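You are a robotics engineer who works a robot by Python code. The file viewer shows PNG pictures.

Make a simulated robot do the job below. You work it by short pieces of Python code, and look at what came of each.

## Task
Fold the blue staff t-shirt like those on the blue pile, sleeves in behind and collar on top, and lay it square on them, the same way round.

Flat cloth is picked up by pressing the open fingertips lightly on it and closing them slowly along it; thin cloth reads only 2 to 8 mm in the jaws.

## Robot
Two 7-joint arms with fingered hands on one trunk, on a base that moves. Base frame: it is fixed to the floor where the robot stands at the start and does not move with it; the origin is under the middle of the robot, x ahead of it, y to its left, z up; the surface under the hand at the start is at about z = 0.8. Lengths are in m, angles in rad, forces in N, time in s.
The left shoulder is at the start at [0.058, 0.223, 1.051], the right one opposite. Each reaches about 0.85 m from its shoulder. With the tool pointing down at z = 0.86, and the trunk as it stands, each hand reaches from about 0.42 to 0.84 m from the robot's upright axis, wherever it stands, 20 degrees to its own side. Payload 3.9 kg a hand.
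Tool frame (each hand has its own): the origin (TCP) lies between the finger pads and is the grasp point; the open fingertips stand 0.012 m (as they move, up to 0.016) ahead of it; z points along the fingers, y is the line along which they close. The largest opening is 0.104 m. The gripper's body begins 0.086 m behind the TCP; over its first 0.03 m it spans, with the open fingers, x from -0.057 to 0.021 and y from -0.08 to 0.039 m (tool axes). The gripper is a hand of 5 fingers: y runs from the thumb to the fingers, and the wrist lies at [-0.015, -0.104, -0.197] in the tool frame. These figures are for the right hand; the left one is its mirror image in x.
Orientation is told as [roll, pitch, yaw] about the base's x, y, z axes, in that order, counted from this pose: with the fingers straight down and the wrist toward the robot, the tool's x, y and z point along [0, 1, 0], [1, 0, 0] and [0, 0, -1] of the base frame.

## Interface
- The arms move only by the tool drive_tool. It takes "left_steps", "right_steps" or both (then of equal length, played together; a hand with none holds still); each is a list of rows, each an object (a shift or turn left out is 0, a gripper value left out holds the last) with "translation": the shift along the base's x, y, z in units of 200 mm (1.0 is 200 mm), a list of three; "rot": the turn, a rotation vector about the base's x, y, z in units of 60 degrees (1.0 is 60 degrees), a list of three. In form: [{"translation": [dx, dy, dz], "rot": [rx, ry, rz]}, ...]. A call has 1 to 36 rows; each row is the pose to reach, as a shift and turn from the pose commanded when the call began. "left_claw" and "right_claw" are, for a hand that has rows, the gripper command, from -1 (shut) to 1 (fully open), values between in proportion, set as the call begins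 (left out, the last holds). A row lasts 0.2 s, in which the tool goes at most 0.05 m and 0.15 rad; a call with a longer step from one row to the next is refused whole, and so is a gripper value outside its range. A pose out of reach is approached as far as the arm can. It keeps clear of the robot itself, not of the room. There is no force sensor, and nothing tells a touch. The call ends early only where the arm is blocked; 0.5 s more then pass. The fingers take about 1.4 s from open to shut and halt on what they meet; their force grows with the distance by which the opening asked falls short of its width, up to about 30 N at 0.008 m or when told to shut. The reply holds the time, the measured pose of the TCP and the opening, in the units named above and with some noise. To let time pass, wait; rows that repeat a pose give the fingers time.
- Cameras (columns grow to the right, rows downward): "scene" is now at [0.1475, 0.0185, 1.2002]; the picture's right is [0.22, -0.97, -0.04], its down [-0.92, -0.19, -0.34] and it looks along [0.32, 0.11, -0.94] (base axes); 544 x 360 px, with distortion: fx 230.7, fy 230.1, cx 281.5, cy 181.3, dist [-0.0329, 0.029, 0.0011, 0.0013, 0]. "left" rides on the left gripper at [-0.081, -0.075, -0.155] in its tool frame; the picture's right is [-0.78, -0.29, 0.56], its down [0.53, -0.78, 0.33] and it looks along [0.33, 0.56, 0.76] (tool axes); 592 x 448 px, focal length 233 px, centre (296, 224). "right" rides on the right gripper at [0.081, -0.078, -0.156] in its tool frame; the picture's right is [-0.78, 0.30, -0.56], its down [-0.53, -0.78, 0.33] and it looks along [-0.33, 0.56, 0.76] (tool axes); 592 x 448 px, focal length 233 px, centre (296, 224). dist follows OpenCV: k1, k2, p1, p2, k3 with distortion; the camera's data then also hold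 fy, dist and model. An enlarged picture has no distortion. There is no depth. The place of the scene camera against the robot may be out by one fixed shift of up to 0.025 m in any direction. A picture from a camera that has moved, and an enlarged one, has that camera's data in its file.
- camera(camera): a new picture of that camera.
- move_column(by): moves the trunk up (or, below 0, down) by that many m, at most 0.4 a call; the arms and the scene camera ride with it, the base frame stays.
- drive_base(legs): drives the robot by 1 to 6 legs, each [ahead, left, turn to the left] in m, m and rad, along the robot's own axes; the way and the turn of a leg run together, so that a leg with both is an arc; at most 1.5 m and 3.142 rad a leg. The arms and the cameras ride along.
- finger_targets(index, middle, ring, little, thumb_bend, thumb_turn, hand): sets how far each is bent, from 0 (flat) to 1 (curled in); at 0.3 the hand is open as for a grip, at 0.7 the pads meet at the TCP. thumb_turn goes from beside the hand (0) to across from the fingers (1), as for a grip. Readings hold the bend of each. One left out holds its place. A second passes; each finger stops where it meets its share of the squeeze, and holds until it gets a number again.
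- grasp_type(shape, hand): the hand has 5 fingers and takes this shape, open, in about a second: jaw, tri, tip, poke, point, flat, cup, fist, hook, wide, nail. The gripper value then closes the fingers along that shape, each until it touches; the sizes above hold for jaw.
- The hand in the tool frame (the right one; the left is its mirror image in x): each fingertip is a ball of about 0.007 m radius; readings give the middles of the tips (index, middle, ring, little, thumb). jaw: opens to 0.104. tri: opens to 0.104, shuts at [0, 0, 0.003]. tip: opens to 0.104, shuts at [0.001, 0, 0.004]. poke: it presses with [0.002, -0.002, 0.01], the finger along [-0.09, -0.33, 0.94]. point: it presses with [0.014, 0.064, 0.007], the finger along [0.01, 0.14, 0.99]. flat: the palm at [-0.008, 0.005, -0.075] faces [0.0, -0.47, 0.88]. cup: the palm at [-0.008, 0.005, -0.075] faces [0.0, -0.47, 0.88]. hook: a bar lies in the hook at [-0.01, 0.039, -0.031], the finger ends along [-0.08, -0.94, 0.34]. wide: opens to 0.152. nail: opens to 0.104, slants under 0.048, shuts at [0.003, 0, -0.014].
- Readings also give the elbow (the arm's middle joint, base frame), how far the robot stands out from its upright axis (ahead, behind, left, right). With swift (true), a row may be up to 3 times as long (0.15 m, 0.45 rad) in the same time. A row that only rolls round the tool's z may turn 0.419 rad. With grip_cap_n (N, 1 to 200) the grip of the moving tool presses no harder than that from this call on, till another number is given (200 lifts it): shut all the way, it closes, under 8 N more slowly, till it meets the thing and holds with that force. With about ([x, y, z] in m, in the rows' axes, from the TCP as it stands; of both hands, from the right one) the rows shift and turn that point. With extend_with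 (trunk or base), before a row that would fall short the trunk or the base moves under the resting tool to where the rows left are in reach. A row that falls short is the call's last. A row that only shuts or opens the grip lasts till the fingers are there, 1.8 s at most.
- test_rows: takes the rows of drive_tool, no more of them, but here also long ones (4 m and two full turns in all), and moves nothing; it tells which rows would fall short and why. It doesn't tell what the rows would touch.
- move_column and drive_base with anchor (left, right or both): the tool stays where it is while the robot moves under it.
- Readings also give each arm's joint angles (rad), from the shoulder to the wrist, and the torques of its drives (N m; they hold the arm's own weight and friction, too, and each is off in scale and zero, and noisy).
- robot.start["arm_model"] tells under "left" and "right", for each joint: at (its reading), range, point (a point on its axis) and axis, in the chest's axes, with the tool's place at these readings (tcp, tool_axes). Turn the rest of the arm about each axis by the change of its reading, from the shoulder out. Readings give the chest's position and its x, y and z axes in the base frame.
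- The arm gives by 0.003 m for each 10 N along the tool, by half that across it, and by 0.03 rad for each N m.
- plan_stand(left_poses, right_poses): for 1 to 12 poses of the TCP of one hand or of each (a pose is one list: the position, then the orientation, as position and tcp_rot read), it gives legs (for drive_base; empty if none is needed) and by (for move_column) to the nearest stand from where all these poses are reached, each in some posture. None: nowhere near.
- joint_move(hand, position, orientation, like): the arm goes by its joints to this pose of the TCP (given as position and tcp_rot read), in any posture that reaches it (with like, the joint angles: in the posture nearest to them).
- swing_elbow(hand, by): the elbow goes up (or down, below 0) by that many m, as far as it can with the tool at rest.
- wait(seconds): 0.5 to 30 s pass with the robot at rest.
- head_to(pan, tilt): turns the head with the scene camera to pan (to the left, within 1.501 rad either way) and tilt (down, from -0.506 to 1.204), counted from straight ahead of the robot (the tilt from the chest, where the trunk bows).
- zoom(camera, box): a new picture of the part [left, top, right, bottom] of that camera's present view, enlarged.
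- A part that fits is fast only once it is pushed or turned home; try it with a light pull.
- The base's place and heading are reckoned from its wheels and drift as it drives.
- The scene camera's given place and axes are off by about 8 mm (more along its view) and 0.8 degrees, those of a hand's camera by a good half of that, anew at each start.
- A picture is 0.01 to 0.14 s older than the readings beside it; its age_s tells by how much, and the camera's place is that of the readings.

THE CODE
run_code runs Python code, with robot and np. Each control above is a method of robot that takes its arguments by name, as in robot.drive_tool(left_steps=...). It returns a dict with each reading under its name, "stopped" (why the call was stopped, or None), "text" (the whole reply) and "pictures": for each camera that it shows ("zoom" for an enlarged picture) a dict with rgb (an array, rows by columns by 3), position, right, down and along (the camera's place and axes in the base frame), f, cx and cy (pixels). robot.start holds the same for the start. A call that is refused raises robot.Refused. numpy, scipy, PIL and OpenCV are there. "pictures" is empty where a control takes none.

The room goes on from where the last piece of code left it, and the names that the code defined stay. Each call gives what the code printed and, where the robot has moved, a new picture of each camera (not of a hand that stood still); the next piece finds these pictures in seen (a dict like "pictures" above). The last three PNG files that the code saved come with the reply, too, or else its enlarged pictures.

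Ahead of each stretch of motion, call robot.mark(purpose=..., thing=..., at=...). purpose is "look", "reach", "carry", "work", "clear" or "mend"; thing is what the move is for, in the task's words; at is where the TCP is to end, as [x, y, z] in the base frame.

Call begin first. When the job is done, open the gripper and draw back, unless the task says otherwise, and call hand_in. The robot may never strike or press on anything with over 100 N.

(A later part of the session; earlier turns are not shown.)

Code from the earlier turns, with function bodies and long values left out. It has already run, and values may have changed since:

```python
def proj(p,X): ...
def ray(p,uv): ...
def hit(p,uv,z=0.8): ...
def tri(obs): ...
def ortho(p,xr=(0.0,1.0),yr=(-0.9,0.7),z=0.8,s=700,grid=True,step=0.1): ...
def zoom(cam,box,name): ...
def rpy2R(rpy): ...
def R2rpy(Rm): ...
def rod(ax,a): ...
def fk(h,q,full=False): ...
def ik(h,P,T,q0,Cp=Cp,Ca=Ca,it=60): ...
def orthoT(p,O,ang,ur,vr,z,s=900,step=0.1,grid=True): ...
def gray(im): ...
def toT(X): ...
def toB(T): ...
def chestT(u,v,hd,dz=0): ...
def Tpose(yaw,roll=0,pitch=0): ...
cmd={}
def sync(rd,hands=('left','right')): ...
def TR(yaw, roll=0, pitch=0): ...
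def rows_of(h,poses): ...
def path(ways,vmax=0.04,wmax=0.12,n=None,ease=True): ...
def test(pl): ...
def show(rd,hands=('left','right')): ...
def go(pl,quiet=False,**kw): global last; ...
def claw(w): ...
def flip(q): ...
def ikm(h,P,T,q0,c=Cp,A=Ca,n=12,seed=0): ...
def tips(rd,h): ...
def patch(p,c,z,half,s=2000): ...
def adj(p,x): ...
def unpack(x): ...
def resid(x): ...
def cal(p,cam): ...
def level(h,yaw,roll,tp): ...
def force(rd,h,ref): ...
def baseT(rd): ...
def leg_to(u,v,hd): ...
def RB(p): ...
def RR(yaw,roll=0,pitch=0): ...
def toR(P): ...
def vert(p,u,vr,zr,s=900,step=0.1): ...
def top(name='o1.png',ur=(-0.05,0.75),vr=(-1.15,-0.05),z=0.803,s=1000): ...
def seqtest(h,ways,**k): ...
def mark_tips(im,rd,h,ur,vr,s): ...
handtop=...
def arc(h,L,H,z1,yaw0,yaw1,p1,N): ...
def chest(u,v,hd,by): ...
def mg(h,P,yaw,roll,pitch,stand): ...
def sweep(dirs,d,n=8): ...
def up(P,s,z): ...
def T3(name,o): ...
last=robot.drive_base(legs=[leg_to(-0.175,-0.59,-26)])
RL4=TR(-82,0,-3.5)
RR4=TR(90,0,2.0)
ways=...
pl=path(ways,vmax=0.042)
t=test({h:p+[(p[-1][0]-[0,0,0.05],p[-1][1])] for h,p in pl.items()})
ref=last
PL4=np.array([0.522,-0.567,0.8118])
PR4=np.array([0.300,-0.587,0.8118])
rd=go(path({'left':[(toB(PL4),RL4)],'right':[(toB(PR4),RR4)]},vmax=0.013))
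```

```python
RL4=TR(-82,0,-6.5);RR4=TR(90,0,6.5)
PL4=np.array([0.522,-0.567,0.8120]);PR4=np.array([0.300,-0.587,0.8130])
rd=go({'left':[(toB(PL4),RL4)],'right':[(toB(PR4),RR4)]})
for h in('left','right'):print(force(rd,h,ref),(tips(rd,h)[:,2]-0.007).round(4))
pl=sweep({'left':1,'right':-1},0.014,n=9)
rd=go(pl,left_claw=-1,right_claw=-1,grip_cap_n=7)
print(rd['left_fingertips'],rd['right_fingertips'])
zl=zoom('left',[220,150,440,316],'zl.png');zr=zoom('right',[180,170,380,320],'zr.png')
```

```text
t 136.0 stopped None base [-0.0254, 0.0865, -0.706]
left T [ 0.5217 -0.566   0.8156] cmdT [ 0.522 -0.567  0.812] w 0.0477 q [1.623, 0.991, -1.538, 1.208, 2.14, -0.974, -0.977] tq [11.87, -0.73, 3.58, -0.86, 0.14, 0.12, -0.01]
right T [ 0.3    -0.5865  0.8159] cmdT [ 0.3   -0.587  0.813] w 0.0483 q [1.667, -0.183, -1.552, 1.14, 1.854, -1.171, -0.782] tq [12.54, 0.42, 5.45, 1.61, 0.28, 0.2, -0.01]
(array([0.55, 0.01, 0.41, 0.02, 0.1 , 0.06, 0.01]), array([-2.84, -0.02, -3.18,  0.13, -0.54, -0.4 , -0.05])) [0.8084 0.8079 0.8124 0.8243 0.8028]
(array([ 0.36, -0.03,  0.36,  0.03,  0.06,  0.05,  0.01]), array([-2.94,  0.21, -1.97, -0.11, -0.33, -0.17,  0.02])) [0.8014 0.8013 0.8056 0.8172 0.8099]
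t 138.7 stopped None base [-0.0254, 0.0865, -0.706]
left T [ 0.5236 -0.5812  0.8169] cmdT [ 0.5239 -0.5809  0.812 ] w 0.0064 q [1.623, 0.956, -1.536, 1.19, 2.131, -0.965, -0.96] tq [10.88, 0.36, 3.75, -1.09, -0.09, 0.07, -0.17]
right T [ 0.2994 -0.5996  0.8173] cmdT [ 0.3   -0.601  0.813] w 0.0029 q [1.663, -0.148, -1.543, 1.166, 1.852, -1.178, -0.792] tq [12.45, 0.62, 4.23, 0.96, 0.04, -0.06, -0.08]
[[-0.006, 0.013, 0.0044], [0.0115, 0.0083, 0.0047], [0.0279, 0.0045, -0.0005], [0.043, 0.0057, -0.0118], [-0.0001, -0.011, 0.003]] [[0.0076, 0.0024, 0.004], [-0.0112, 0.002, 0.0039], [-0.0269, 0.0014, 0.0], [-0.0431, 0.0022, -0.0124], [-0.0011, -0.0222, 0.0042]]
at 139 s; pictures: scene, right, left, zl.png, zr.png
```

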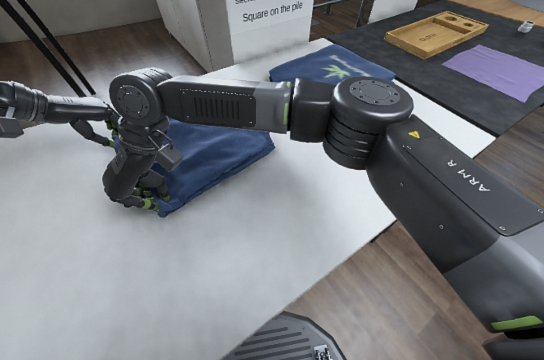

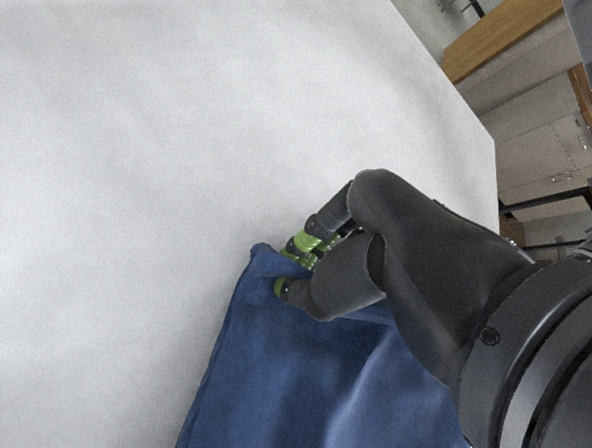

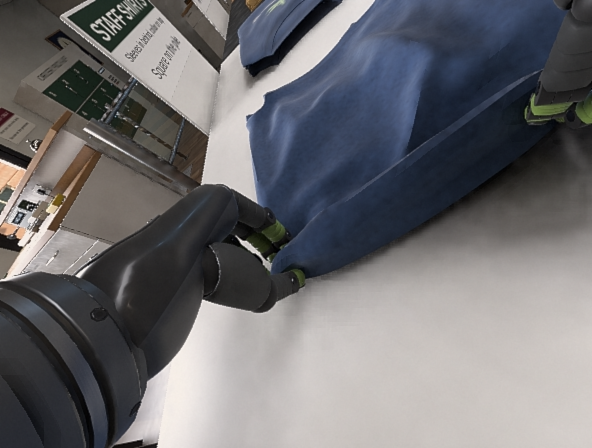

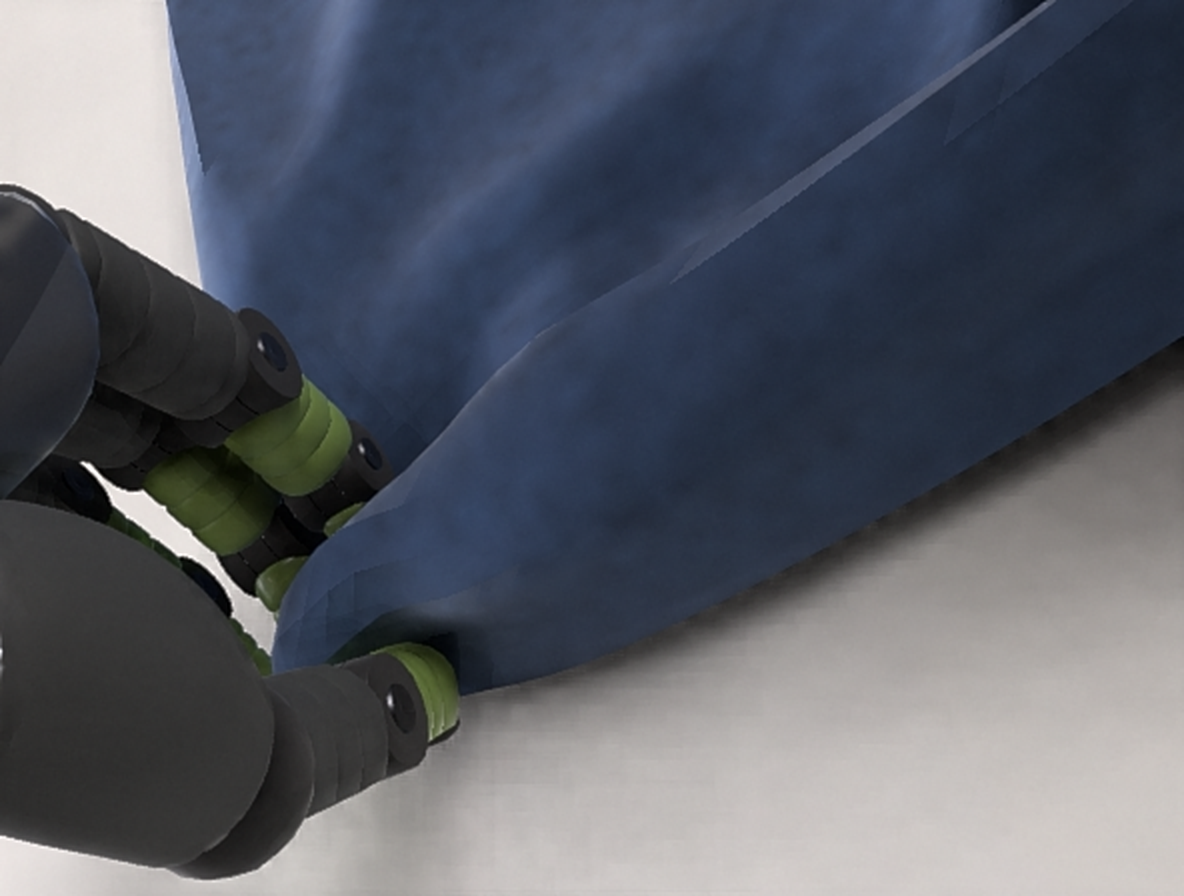

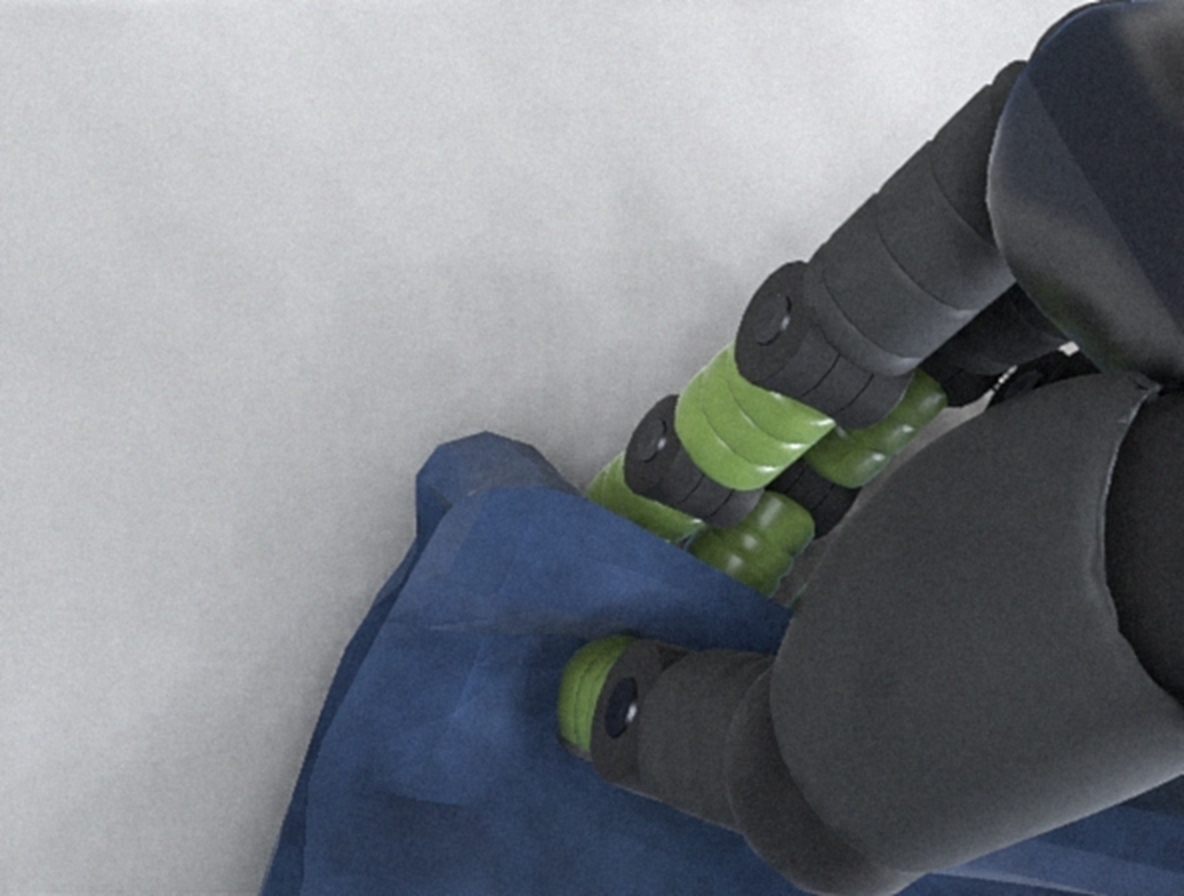

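```python
ways={'left':[(toB([0.522,-0.592,0.85]),TR(-82,0,-6)),(toB([0.512,-0.61,1.0]),TR(-79,5,-10)),(toB([0.494,-0.585,1.15]),TR(-77,10,-14))],
      'right':[(toB([0.299,-0.611,0.85]),TR(90,0,5)),(toB([0.289,-0.628,1.0]),TR(86,-4,-6)),(toB([0.271,-0.602,1.15]),TR(82,-10,-18))]}
pl=path(ways,vmax=0.03)
t=test(pl);print(t)
if 'short' not in t:
    rd=go({h:[cmd[h]] for h in cmd},left_claw=-1,right_claw=-1,grip_cap_n=200,quiet=True);print(rd['left_width'],rd['right_width'])
    robot.mark(purpose="carry", thing="folded blue staff t-shirt, onto the blue pile", at=toB([0.572,-1.33,0.865]).tolist())
    go(pl);print(last['left_fingertips'],last['right_fingertips'])
```

```text
every row is in reach
left fingertips at the last pose, as now bent (base frame): [[0.616, -0.089, 1.149], [0.633, -0.084, 1.149], [0.649, -0.078, 1.156], [0.662, -0.077, 1.17], [0.623, -0.065, 1.145]]
right fingertips at the last pose, as now bent (base frame): [[0.397, -0.032, 1.146], [0.413, -0.039, 1.149], [0.426, -0.047, 1.155], [0.437, -0.056, 1.169], [0.396, -0.056, 1.14]]
0.0026 0.0
t 143.1 stopped None base [-0.0254, 0.0865, -0.706]
left T [ 0.4937 -0.5837  1.1501] cmdT [ 0.494 -0.585  1.15 ] w 0.0026 q [2.244, 0.942, -1.47, 1.262, 1.984, -1.276, -0.504] tq [13.92, -4.98, 6.19, -1.8, 0.37, 0.99, 0.07]
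right T [ 0.2707 -0.6008  1.1503] cmdT [ 0.271 -0.602  1.15 ] w 0.0 q [2.086, 0.089, -1.187, 1.347, 2.152, -1.105, -0.532] tq [14.54, 3.21, 7.58, -0.34, 0.5, 0.95, 0.0]
[[-0.0128, 0.0104, 0.0028], [0.0072, 0.0094, 0.0054], [0.0285, 0.0027, -0.0001], [0.0435, 0.0048, -0.0121], [-0.0039, -0.0077, 0.0014]] [[0.0066, 0.0022, 0.0032], [-0.0126, 0.003, 0.0064], [-0.0268, 0.0022, 0.0012], [-0.0431, 0.0022, -0.0124], [-0.0029, -0.0156, 0.0038]]
at 143 s; pictures: scene, right, left
```

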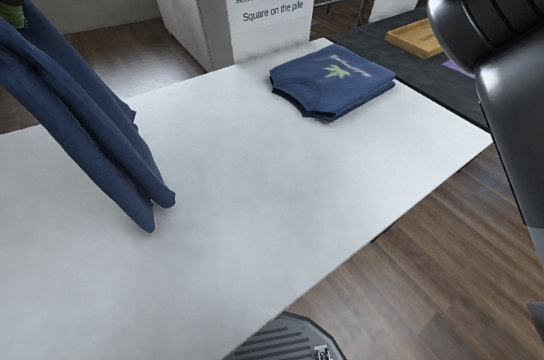

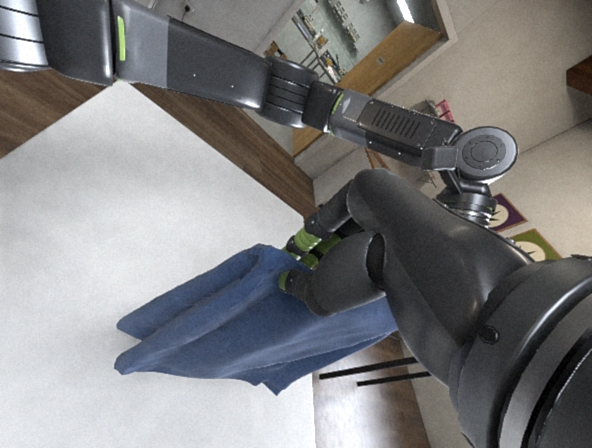

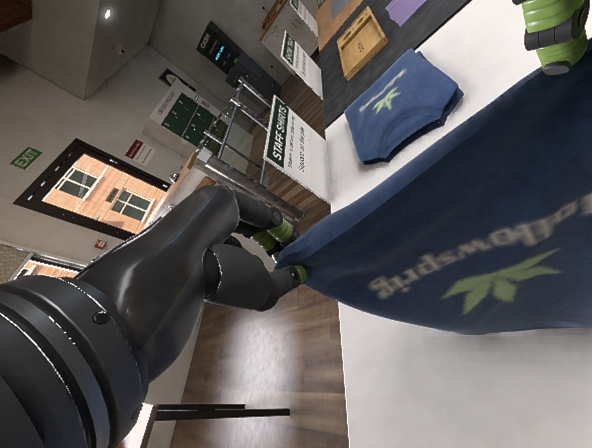

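```python
Sh=cal(seen['scene'],'scene');Rh=cal(seen['right'],'right');Lh=cal(seen['left'],'left')
zg=cal(zoom('scene',[60,90,240,250],'zg.png'),'scene')
zr=cal(zoom('right',[90,230,400,448],'zr.png'),'right')
for n,o in(('collar-half near corner',[(Sh,(151,233)),(Rh,(117,325))]),('hem near corner',[(Sh,(170,207)),(Rh,(117,371))]),('hem far corner',[(Sh,(136,112)),(Rh,(277,394))])):
    X,res=tri(o);print(n,toT(X).round(3),np.round(res,4))
zps=cal(zoom('scene',[260,35,405,131],'zp.png'),'scene')
```

```text
collar-half near corner [ 0.239 -0.576  0.82 ] [0.0003 0.0003]
hem near corner [ 0.261 -0.629  0.833] [0.0048 0.0048]
hem far corner [ 0.518 -0.648  0.876] [0.0021 0.0021]
at 144 s; pictures: zg.png, zr.png, zp.png
```

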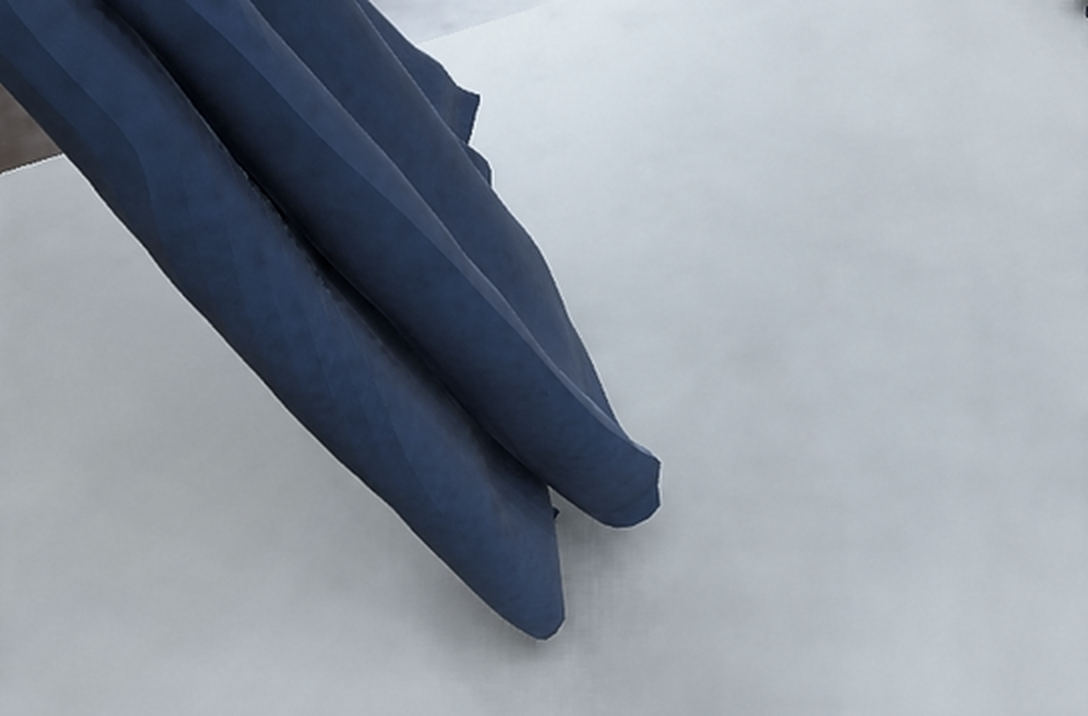

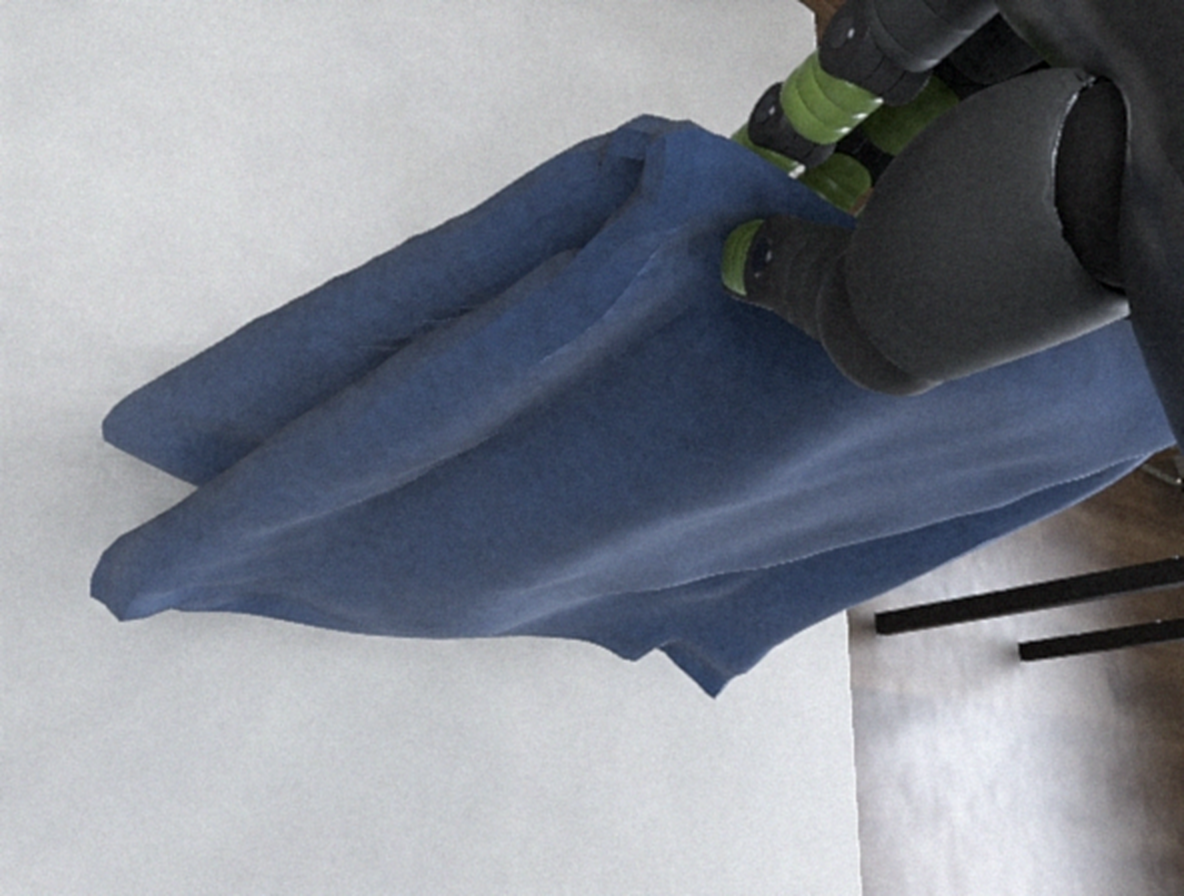

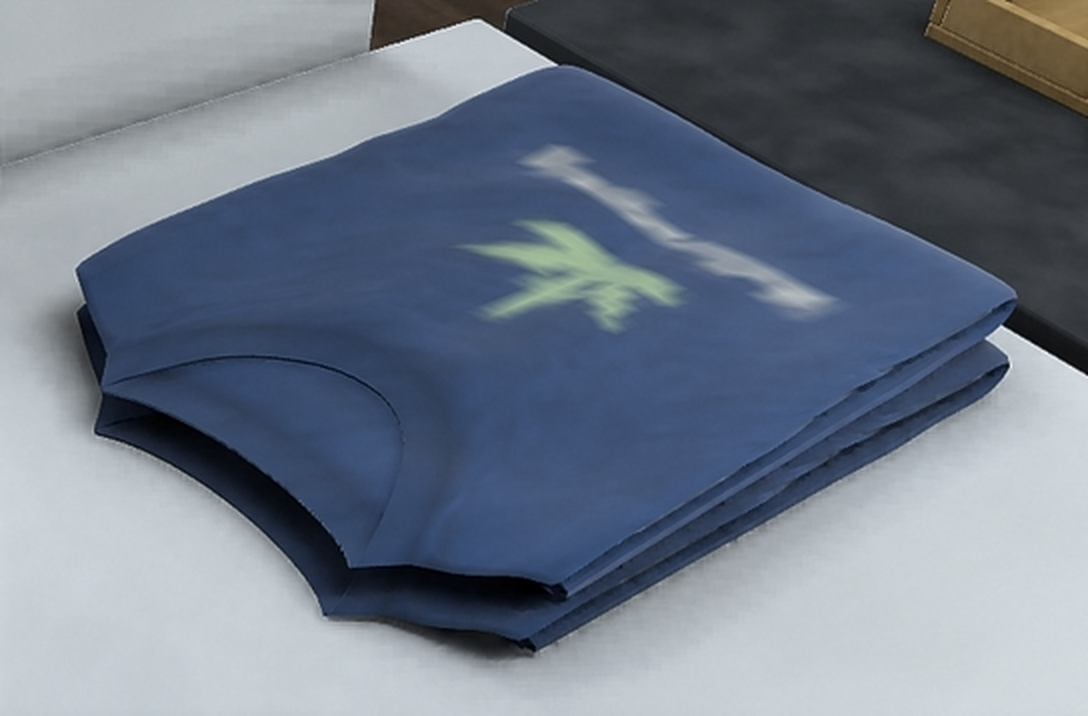

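```python
ways={'left':[(toB([0.494,-0.583,1.175]),TR(-77,10,-14)),(toB([0.499,-0.632,1.125]),TR(-77,9,-12)),(toB([0.504,-0.678,1.055]),TR(-77,8,-10))],
      'right':[(toB([0.271,-0.600,1.175]),TR(82,-10,-18)),(toB([0.276,-0.649,1.125]),TR(82,-9,-17)),(toB([0.281,-0.695,1.055]),TR(82,-8,-15))]}
pl=path(ways,vmax=0.022)
t=test(pl);print(t)
if 'short' not in t:
    go(pl)
    b=baseT(last)
    last=robot.drive_base(legs=[leg_to(b[0]+0.021,b[1]-0.24,b[2])]);sync(last);show(last);print(baseT(last))
    zg=zoom('scene',[40,40,400,278],'zg.png')
```

```text
every row is in reach
left fingertips at the last pose, as now bent (base frame): [[0.597, -0.178, 1.052], [0.616, -0.177, 1.053], [0.636, -0.171, 1.06], [0.649, -0.17, 1.074], [0.606, -0.16, 1.051]]
right fingertips at the last pose, as now bent (base frame): [[0.384, -0.124, 1.051], [0.403, -0.131, 1.052], [0.414, -0.139, 1.058], [0.425, -0.147, 1.073], [0.385, -0.144, 1.048]]
t 146.7 stopped None base [-0.0254, 0.0865, -0.706]
left T [ 0.5033 -0.6772  1.0559] cmdT [ 0.504 -0.678  1.055] w 0.0026 q [2.082, 0.798, -1.536, 1.29, 1.901, -1.086, -0.415] tq [15.17, -2.92, 6.32, -2.07, 0.24, 1.02, -0.05]
right T [ 0.2802 -0.6941  1.0559] cmdT [ 0.281 -0.695  1.055] w 0.0 q [1.892, 0.291, -1.236, 1.478, 2.128, -1.145, -0.691] tq [15.08, 0.68, 7.77, -0.06, 0.59, 0.62, -0.08]
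t 149.3 stopped None base [-0.0643, -0.1493, -0.699]
left T [ 0.5254 -0.9113  1.055 ] cmdT [ 0.5254 -0.9113  1.055 ] w 0.0026 q [2.08, 0.796, -1.536, 1.286, 1.902, -1.086, -0.417] tq [16.15, -2.33, 6.82, -2.29, 0.3, 0.86, 0.06]
right T [ 0.3026 -0.9299  1.0551] cmdT [ 0.3026 -0.9299  1.0551] w 0.0 q [1.89, 0.29, -1.236, 1.475, 2.128, -1.147, -0.695] tq [16.35, 0.3, 7.87, 0.57, 0.61, 0.8, 0.01]
(np.float64(-0.15309689477609317), np.float64(-0.8256984442336789), np.float64(-25.74974987964454))
at 150 s; pictures: scene, right, left, zg.png
```

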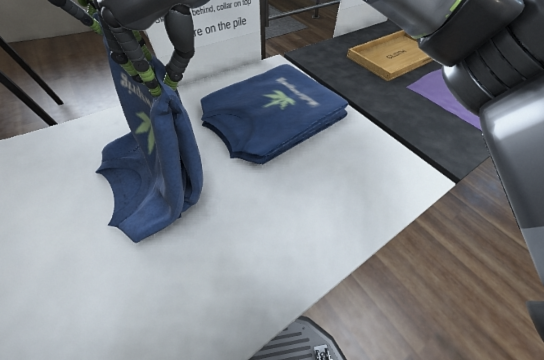

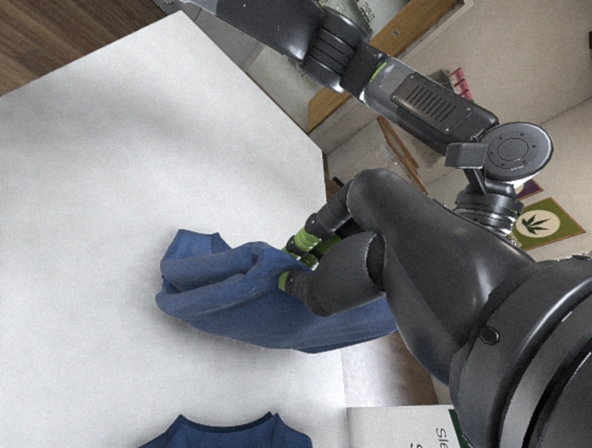

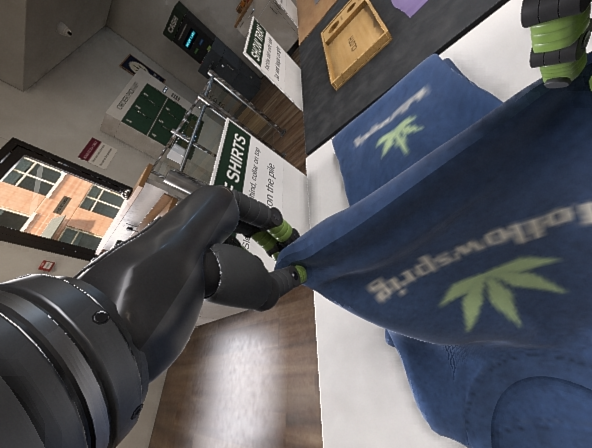

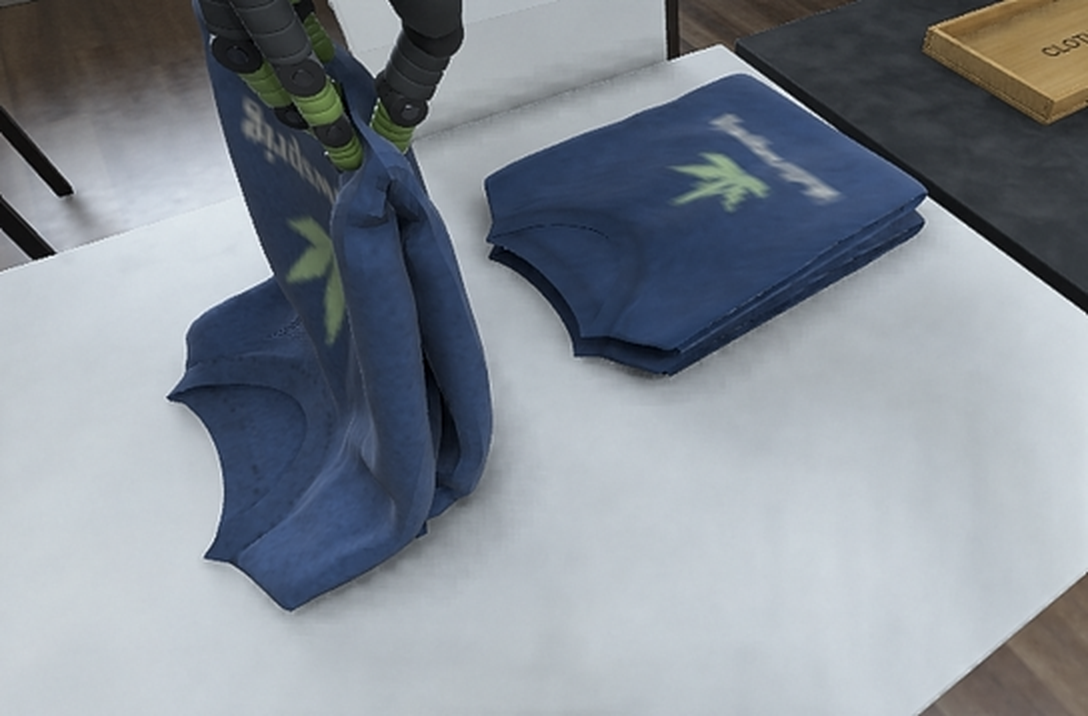

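```python
zgc=cal(zg,'scene')
def H(p,u,v,z): return toT(hit(p,(u/2,v/2),z)).round(3)
print('mine: far tip',H(zgc,168,398,0.806),'near tip',H(zgc,205,557,0.806),'near sh',H(zgc,291,609,0.804),'far sh',H(zgc,188,333,0.812))
print('pile: far tip',H(zgc,487,240,0.821),'near tip',H(zgc,582,336,0.819),'near sh',H(zgc,679,352,0.829),'far sh',H(zgc,485,183,0.834),'near fold',H(zgc,927,193,0.832),'far fold',H(zgc,742,75,0.832))
print('pile low tips',H(zgc,490,256,0.802),H(zgc,576,356,0.801))
```

```text
mine: far tip [ 0.481 -0.75   0.806] near tip [ 0.331 -0.744  0.806] near sh [ 0.267 -0.779  0.804] far sh [ 0.535 -0.777  0.812]
pile: far tip [ 0.501 -1.014  0.821] near tip [ 0.358 -1.031  0.819] near sh [ 0.295 -1.081  0.829] far sh [ 0.558 -1.04   0.834] near fold [ 0.331 -1.378  0.832] far fold [ 0.592 -1.351  0.832]
pile low tips [ 0.503 -1.012  0.802] [ 0.357 -1.022  0.801]
at 150 s; pictures: none, as the robot has not moved
```

```python
b=baseT(last)
last=robot.drive_base(legs=[leg_to(-0.137,-1.045,-26)]);sync(last);show(last);print(baseT(last))
zg=zoom('scene',[40,40,340,238],'zg.png');zgc=cal(zg,'scene')
```

```text
t 152.4 stopped None base [-0.1008, -0.362, -0.703]
left T [ 0.54   -1.1232  1.0547] cmdT [ 0.54   -1.1232  1.0547] w 0.0026 q [2.079, 0.794, -1.536, 1.285, 1.901, -1.086, -0.417] tq [16.32, -2.5, 6.54, -1.9, 0.27, 0.85, 0.0]
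right T [ 0.3175 -1.1415  1.055 ] cmdT [ 0.3175 -1.1415  1.055 ] w 0.0 q [1.888, 0.291, -1.234, 1.473, 2.129, -1.148, -0.696] tq [16.53, 0.25, 7.83, 0.52, 0.57, 0.82, 0.0]
(np.float64(-0.1359292789663165), np.float64(-1.0408235542683002), np.float64(-25.97893299769687))
at 153 s; pictures: scene, right, left, zg.png
```

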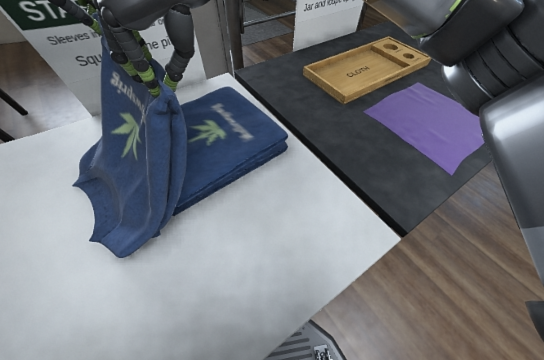

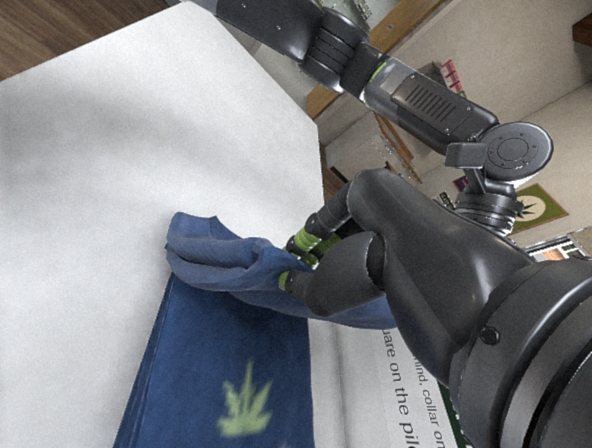

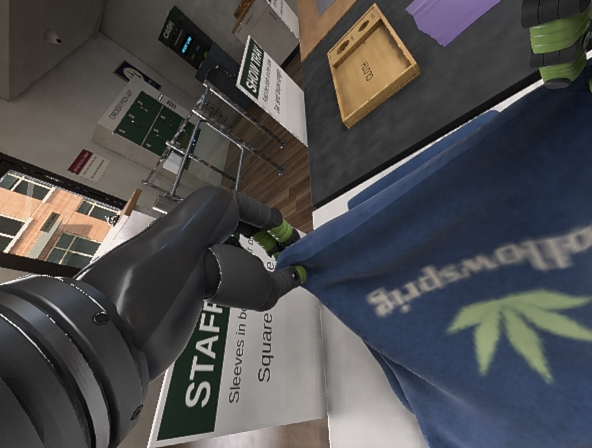

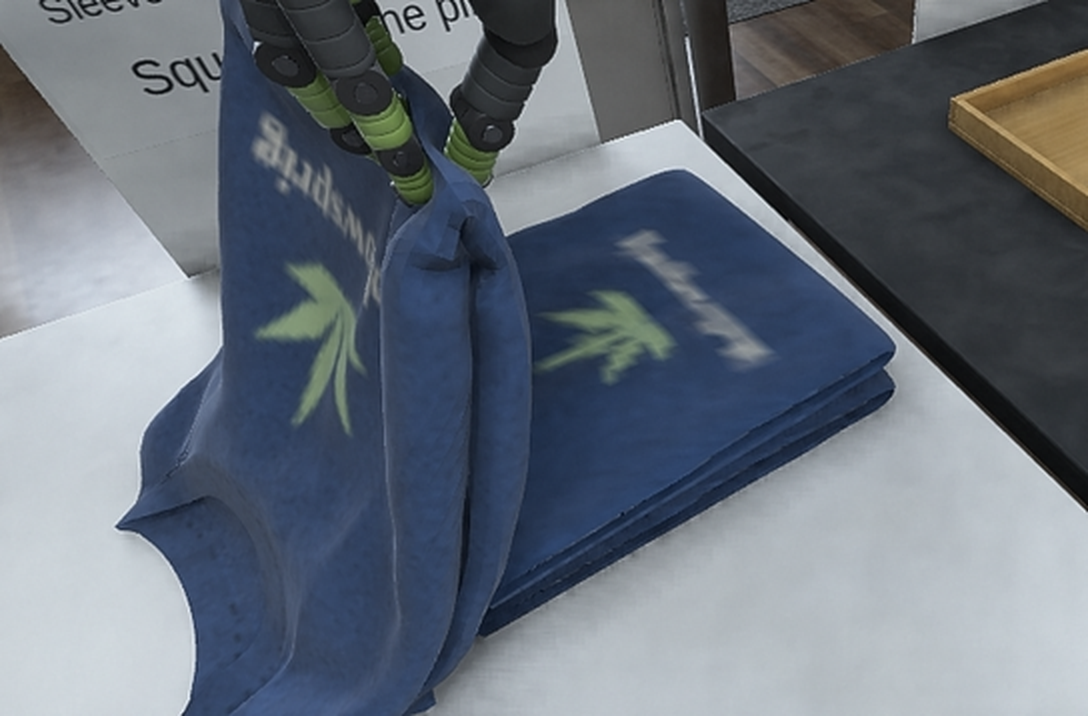

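```python
Sq=cal(seen['scene'],'scene')
print('pile: near fold',H(zgc,893,350,0.832),'far fold',H(zgc,680,170,0.832),'leaf tip',H(zgc,538,372,0.8314),'text far',H(zgc,635,243,0.833),'text near',H(zgc,748,358,0.836),'low near sh',H(zgc,483,634,0.802))
print('table corner far',H(zgc,680,120,0.80),'near',toT(hit(Sq,(401,237),0.80)).round(3))
print('earlier table corner far',H(zps,476,18,0.80),'text',H(zps,548,158,0.833),H(zps,800,305,0.836),'leaf',H(zps,485,315,0.8314),'near fold',H(zps,1015,298,0.832))
print('mine: far tip',H(zgc,116,527,0.808),'near tip',toT(hit(Sq,(89,240),0.806)).round(3),'near sh',toT(hit(Sq,(120,257),0.806)).round(3))
zg2=zoom('scene',[60,130,260,280],'zg.png')
```

```text
pile: near fold [ 0.332 -1.37   0.832] far fold [ 0.594 -1.345  0.832] leaf tip [ 0.442 -1.164  0.831] text far [ 0.527 -1.274  0.833] text near [ 0.375 -1.283  0.836] low near sh [ 0.299 -1.066  0.802]
table corner far [ 0.713 -1.401  0.8  ] near [ 0.008 -1.415  0.8  ]
earlier table corner far [ 0.712 -1.41   0.8  ] text [ 0.528 -1.287  0.833] [ 0.374 -1.29   0.836] leaf [ 0.446 -1.176  0.831] near fold [ 0.332 -1.382  0.832]
mine: far tip [ 0.482 -0.914  0.808] near tip [ 0.333 -0.92   0.806] near sh [ 0.269 -0.959  0.806]
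at 153 s; pictures: zg.png
```

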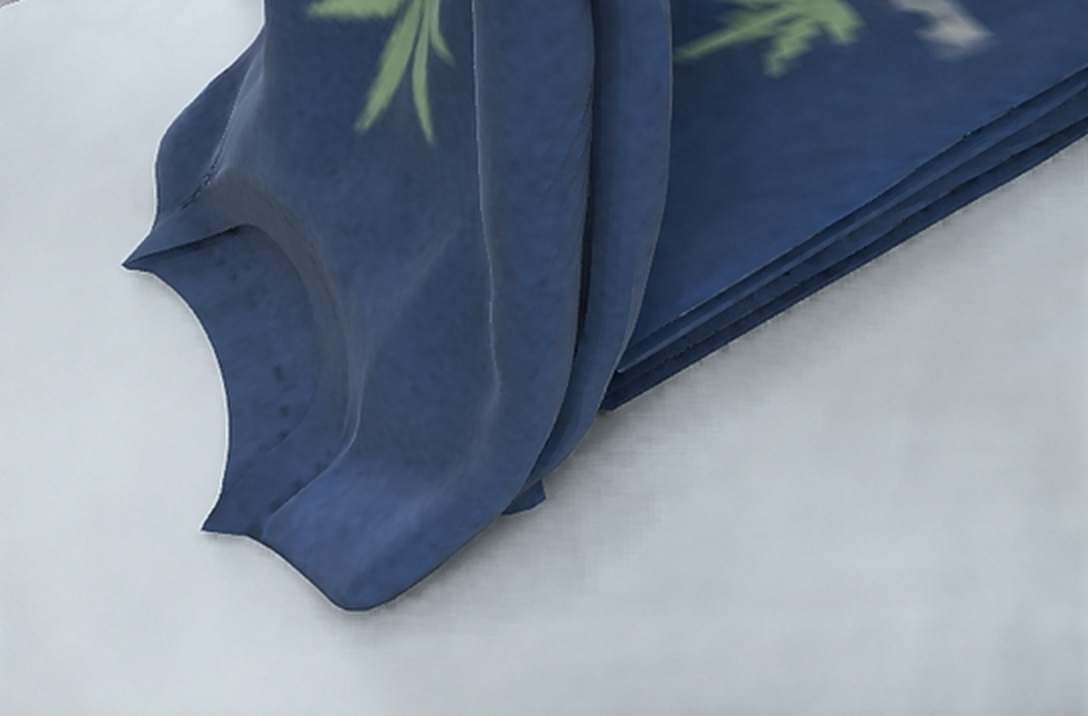

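```python
print('bit under the hem',H(cal(zg2,'scene'),545,498,0.802))
ways={'left':[(toB([0.555,-1.213,1.045]),TR(-76,8,-12))],'right':[(toB([0.332,-1.231,1.045]),TR(82,-8,-14))]}
pl=path(ways,vmax=0.016)
t=test(pl);print(t.split('\n')[0])
if 'short' not in t:
    go(pl)
    zg=zoom('scene',[60,60,320,232],'zg.png');zgc=cal(zg,'scene')
```

```text
bit under the hem [ 0.273 -1.031  0.802]
every row is in reach
t 154.5 stopped None base [-0.1008, -0.362, -0.701]
left T [ 0.5543 -1.2126  1.0449] cmdT [ 0.555 -1.213  1.045] w 0.0026 q [2.023, 0.56, -1.52, 1.086, 1.845, -1.004, -0.38] tq [17.55, -1.17, 6.3, -1.42, 0.21, 1.05, 0.06]
right T [ 0.332  -1.2307  1.0452] cmdT [ 0.332 -1.231  1.045] w 0.0 q [1.847, 0.393, -1.201, 1.347, 2.178, -1.307, -0.892] tq [16.42, 0.4, 7.66, 0.67, 0.74, 0.47, -0.09]
at 155 s; pictures: scene, right, left, zg.png
```

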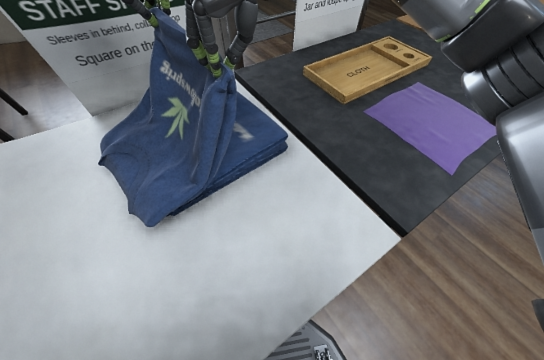

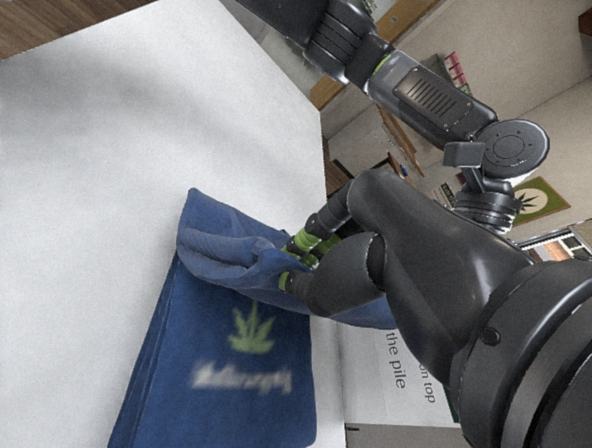

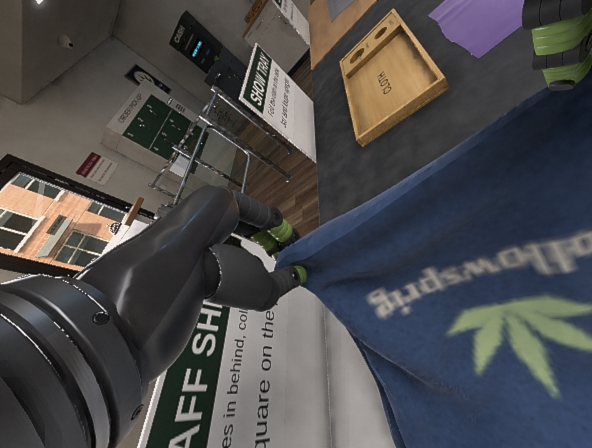

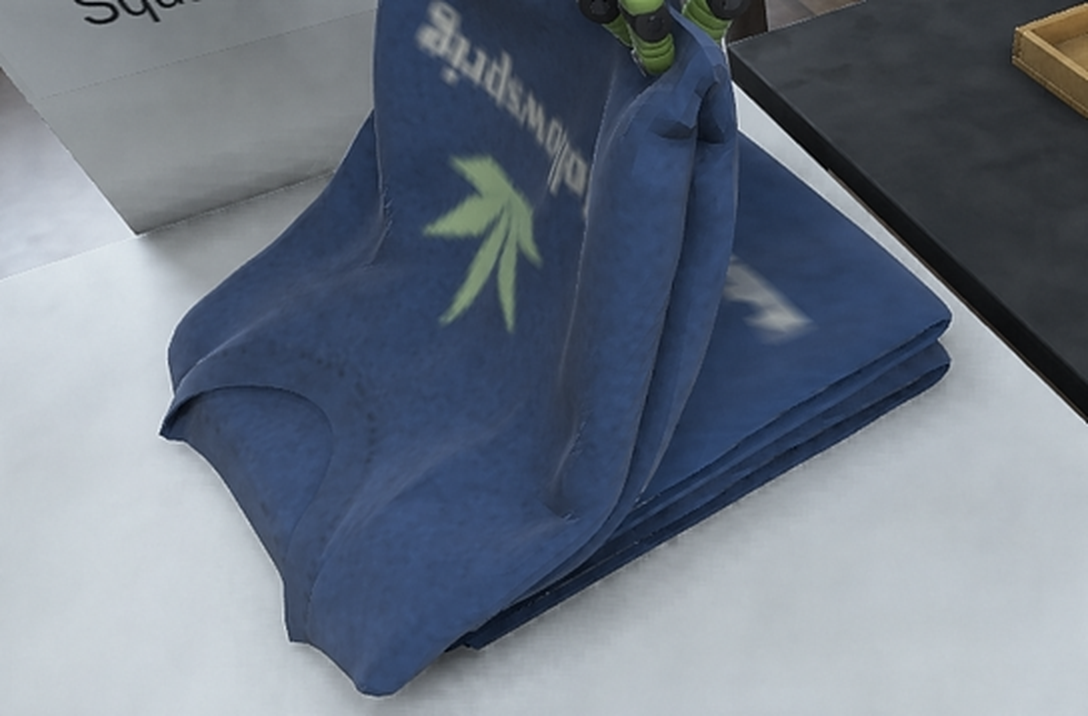

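```python
Rh=cal(seen['right'],'right')
X,res=tri([(zgc,(375/2,693/2)),(Rh,(191,189))]);print('near sh',toT(X).round(3),res)
for z in(0.805,0.82,0.835):print(z,'near tip',H(zgc,291,641,z),'far tip',H(zgc,161,434,z),'far sh',H(zgc,170,345,z))
print('pile near fold',H(zgc,950,318,0.832),'low near sh',H(zgc,474,647,0.802))
zr=zoom('right',[110,170,330,336],'zr.png')
```

```text
near sh [ 0.275 -1.028  0.839] [np.float64(0.0007481650171152413), np.float64(0.0007481650171151293)]
0.805 near tip [ 0.349 -0.995  0.805] far tip [ 0.518 -0.97   0.805] far sh [ 0.588 -0.988  0.805]
0.82 near tip [ 0.337 -1.     0.82 ] far tip [ 0.5   -0.975  0.82 ] far sh [ 0.567 -0.993  0.82 ]
0.835 near tip [ 0.325 -1.004  0.835] far tip [ 0.482 -0.981  0.835] far sh [ 0.547 -0.997  0.835]
pile near fold [ 0.332 -1.372  0.832] low near sh [ 0.299 -1.066  0.802]
at 155 s; pictures: zr.png
```

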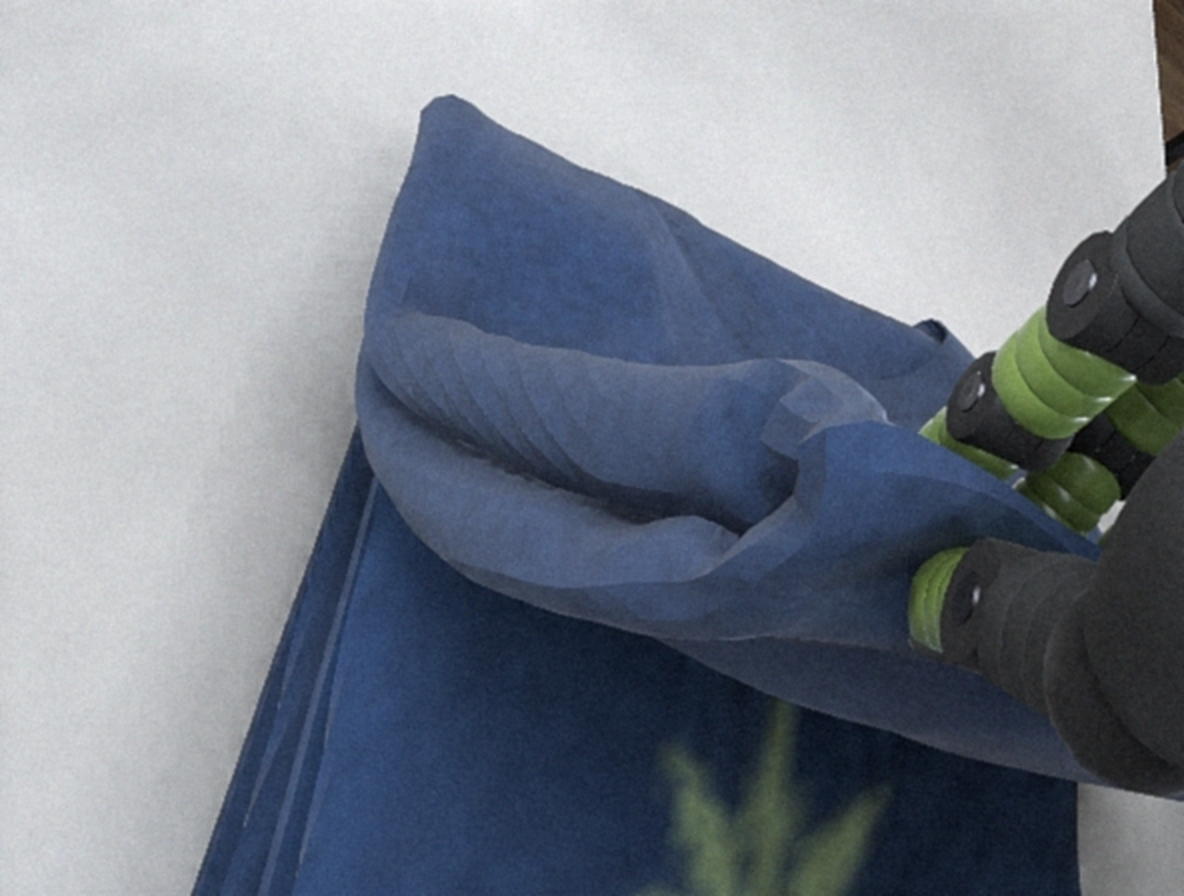

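```python
ways={'left':[(toB([0.566,-1.243,1.04]),TR(-75,9,-12)),(toB([0.572,-1.30,0.96]),TR(-74,10,-12)),(toB([0.574,-1.335,0.870]),TR(-73,11,-12))],
      'right':[(toB([0.343,-1.260,1.04]),TR(82,-8,-14)),(toB([0.349,-1.316,0.96]),TR(83,-6,-14)),(toB([0.351,-1.350,0.870]),TR(84,-4,-14))]}
pl=path(ways,vmax=0.018)
t=test(pl);print(t)
if 'short' not in t:
    go(pl)
    zg=zoom('scene',[70,50,330,222],'zg.png');zgc=cal(zg,'scene')
    S7=top(ur=(0.2,0.7),vr=(-1.5,-0.9),z=0.845,s=1700)
```

```text
every row is in reach
left fingertips at the last pose, as now bent (base frame): [[0.504, -0.833, 0.867], [0.522, -0.831, 0.868], [0.542, -0.822, 0.876], [0.554, -0.82, 0.89], [0.511, -0.814, 0.866]]
right fingertips at the last pose, as now bent (base frame): [[0.289, -0.776, 0.866], [0.309, -0.782, 0.866], [0.321, -0.789, 0.871], [0.333, -0.798, 0.885], [0.292, -0.796, 0.863]]
t 158.6 stopped None base [-0.1008, -0.362, -0.701]
left T [ 0.5739 -1.3341  0.8697] cmdT [ 0.574 -1.335  0.87 ] w 0.0026 q [1.742, 0.216, -1.614, 0.756, 1.709, -0.674, -0.379] tq [18.67, -0.11, 4.34, -1.19, 0.2, 0.7, -0.03]
right T [ 0.3505 -1.35    0.8705] cmdT [ 0.351 -1.35   0.87 ] w 0.0 q [1.567, 0.45, -1.248, 1.051, 2.164, -1.435, -1.381] tq [16.28, 1.46, 5.96, 2.45, 0.73, -0.09, -0.02]
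at 159 s; pictures: scene, right, left, zg.png, o1.png
```

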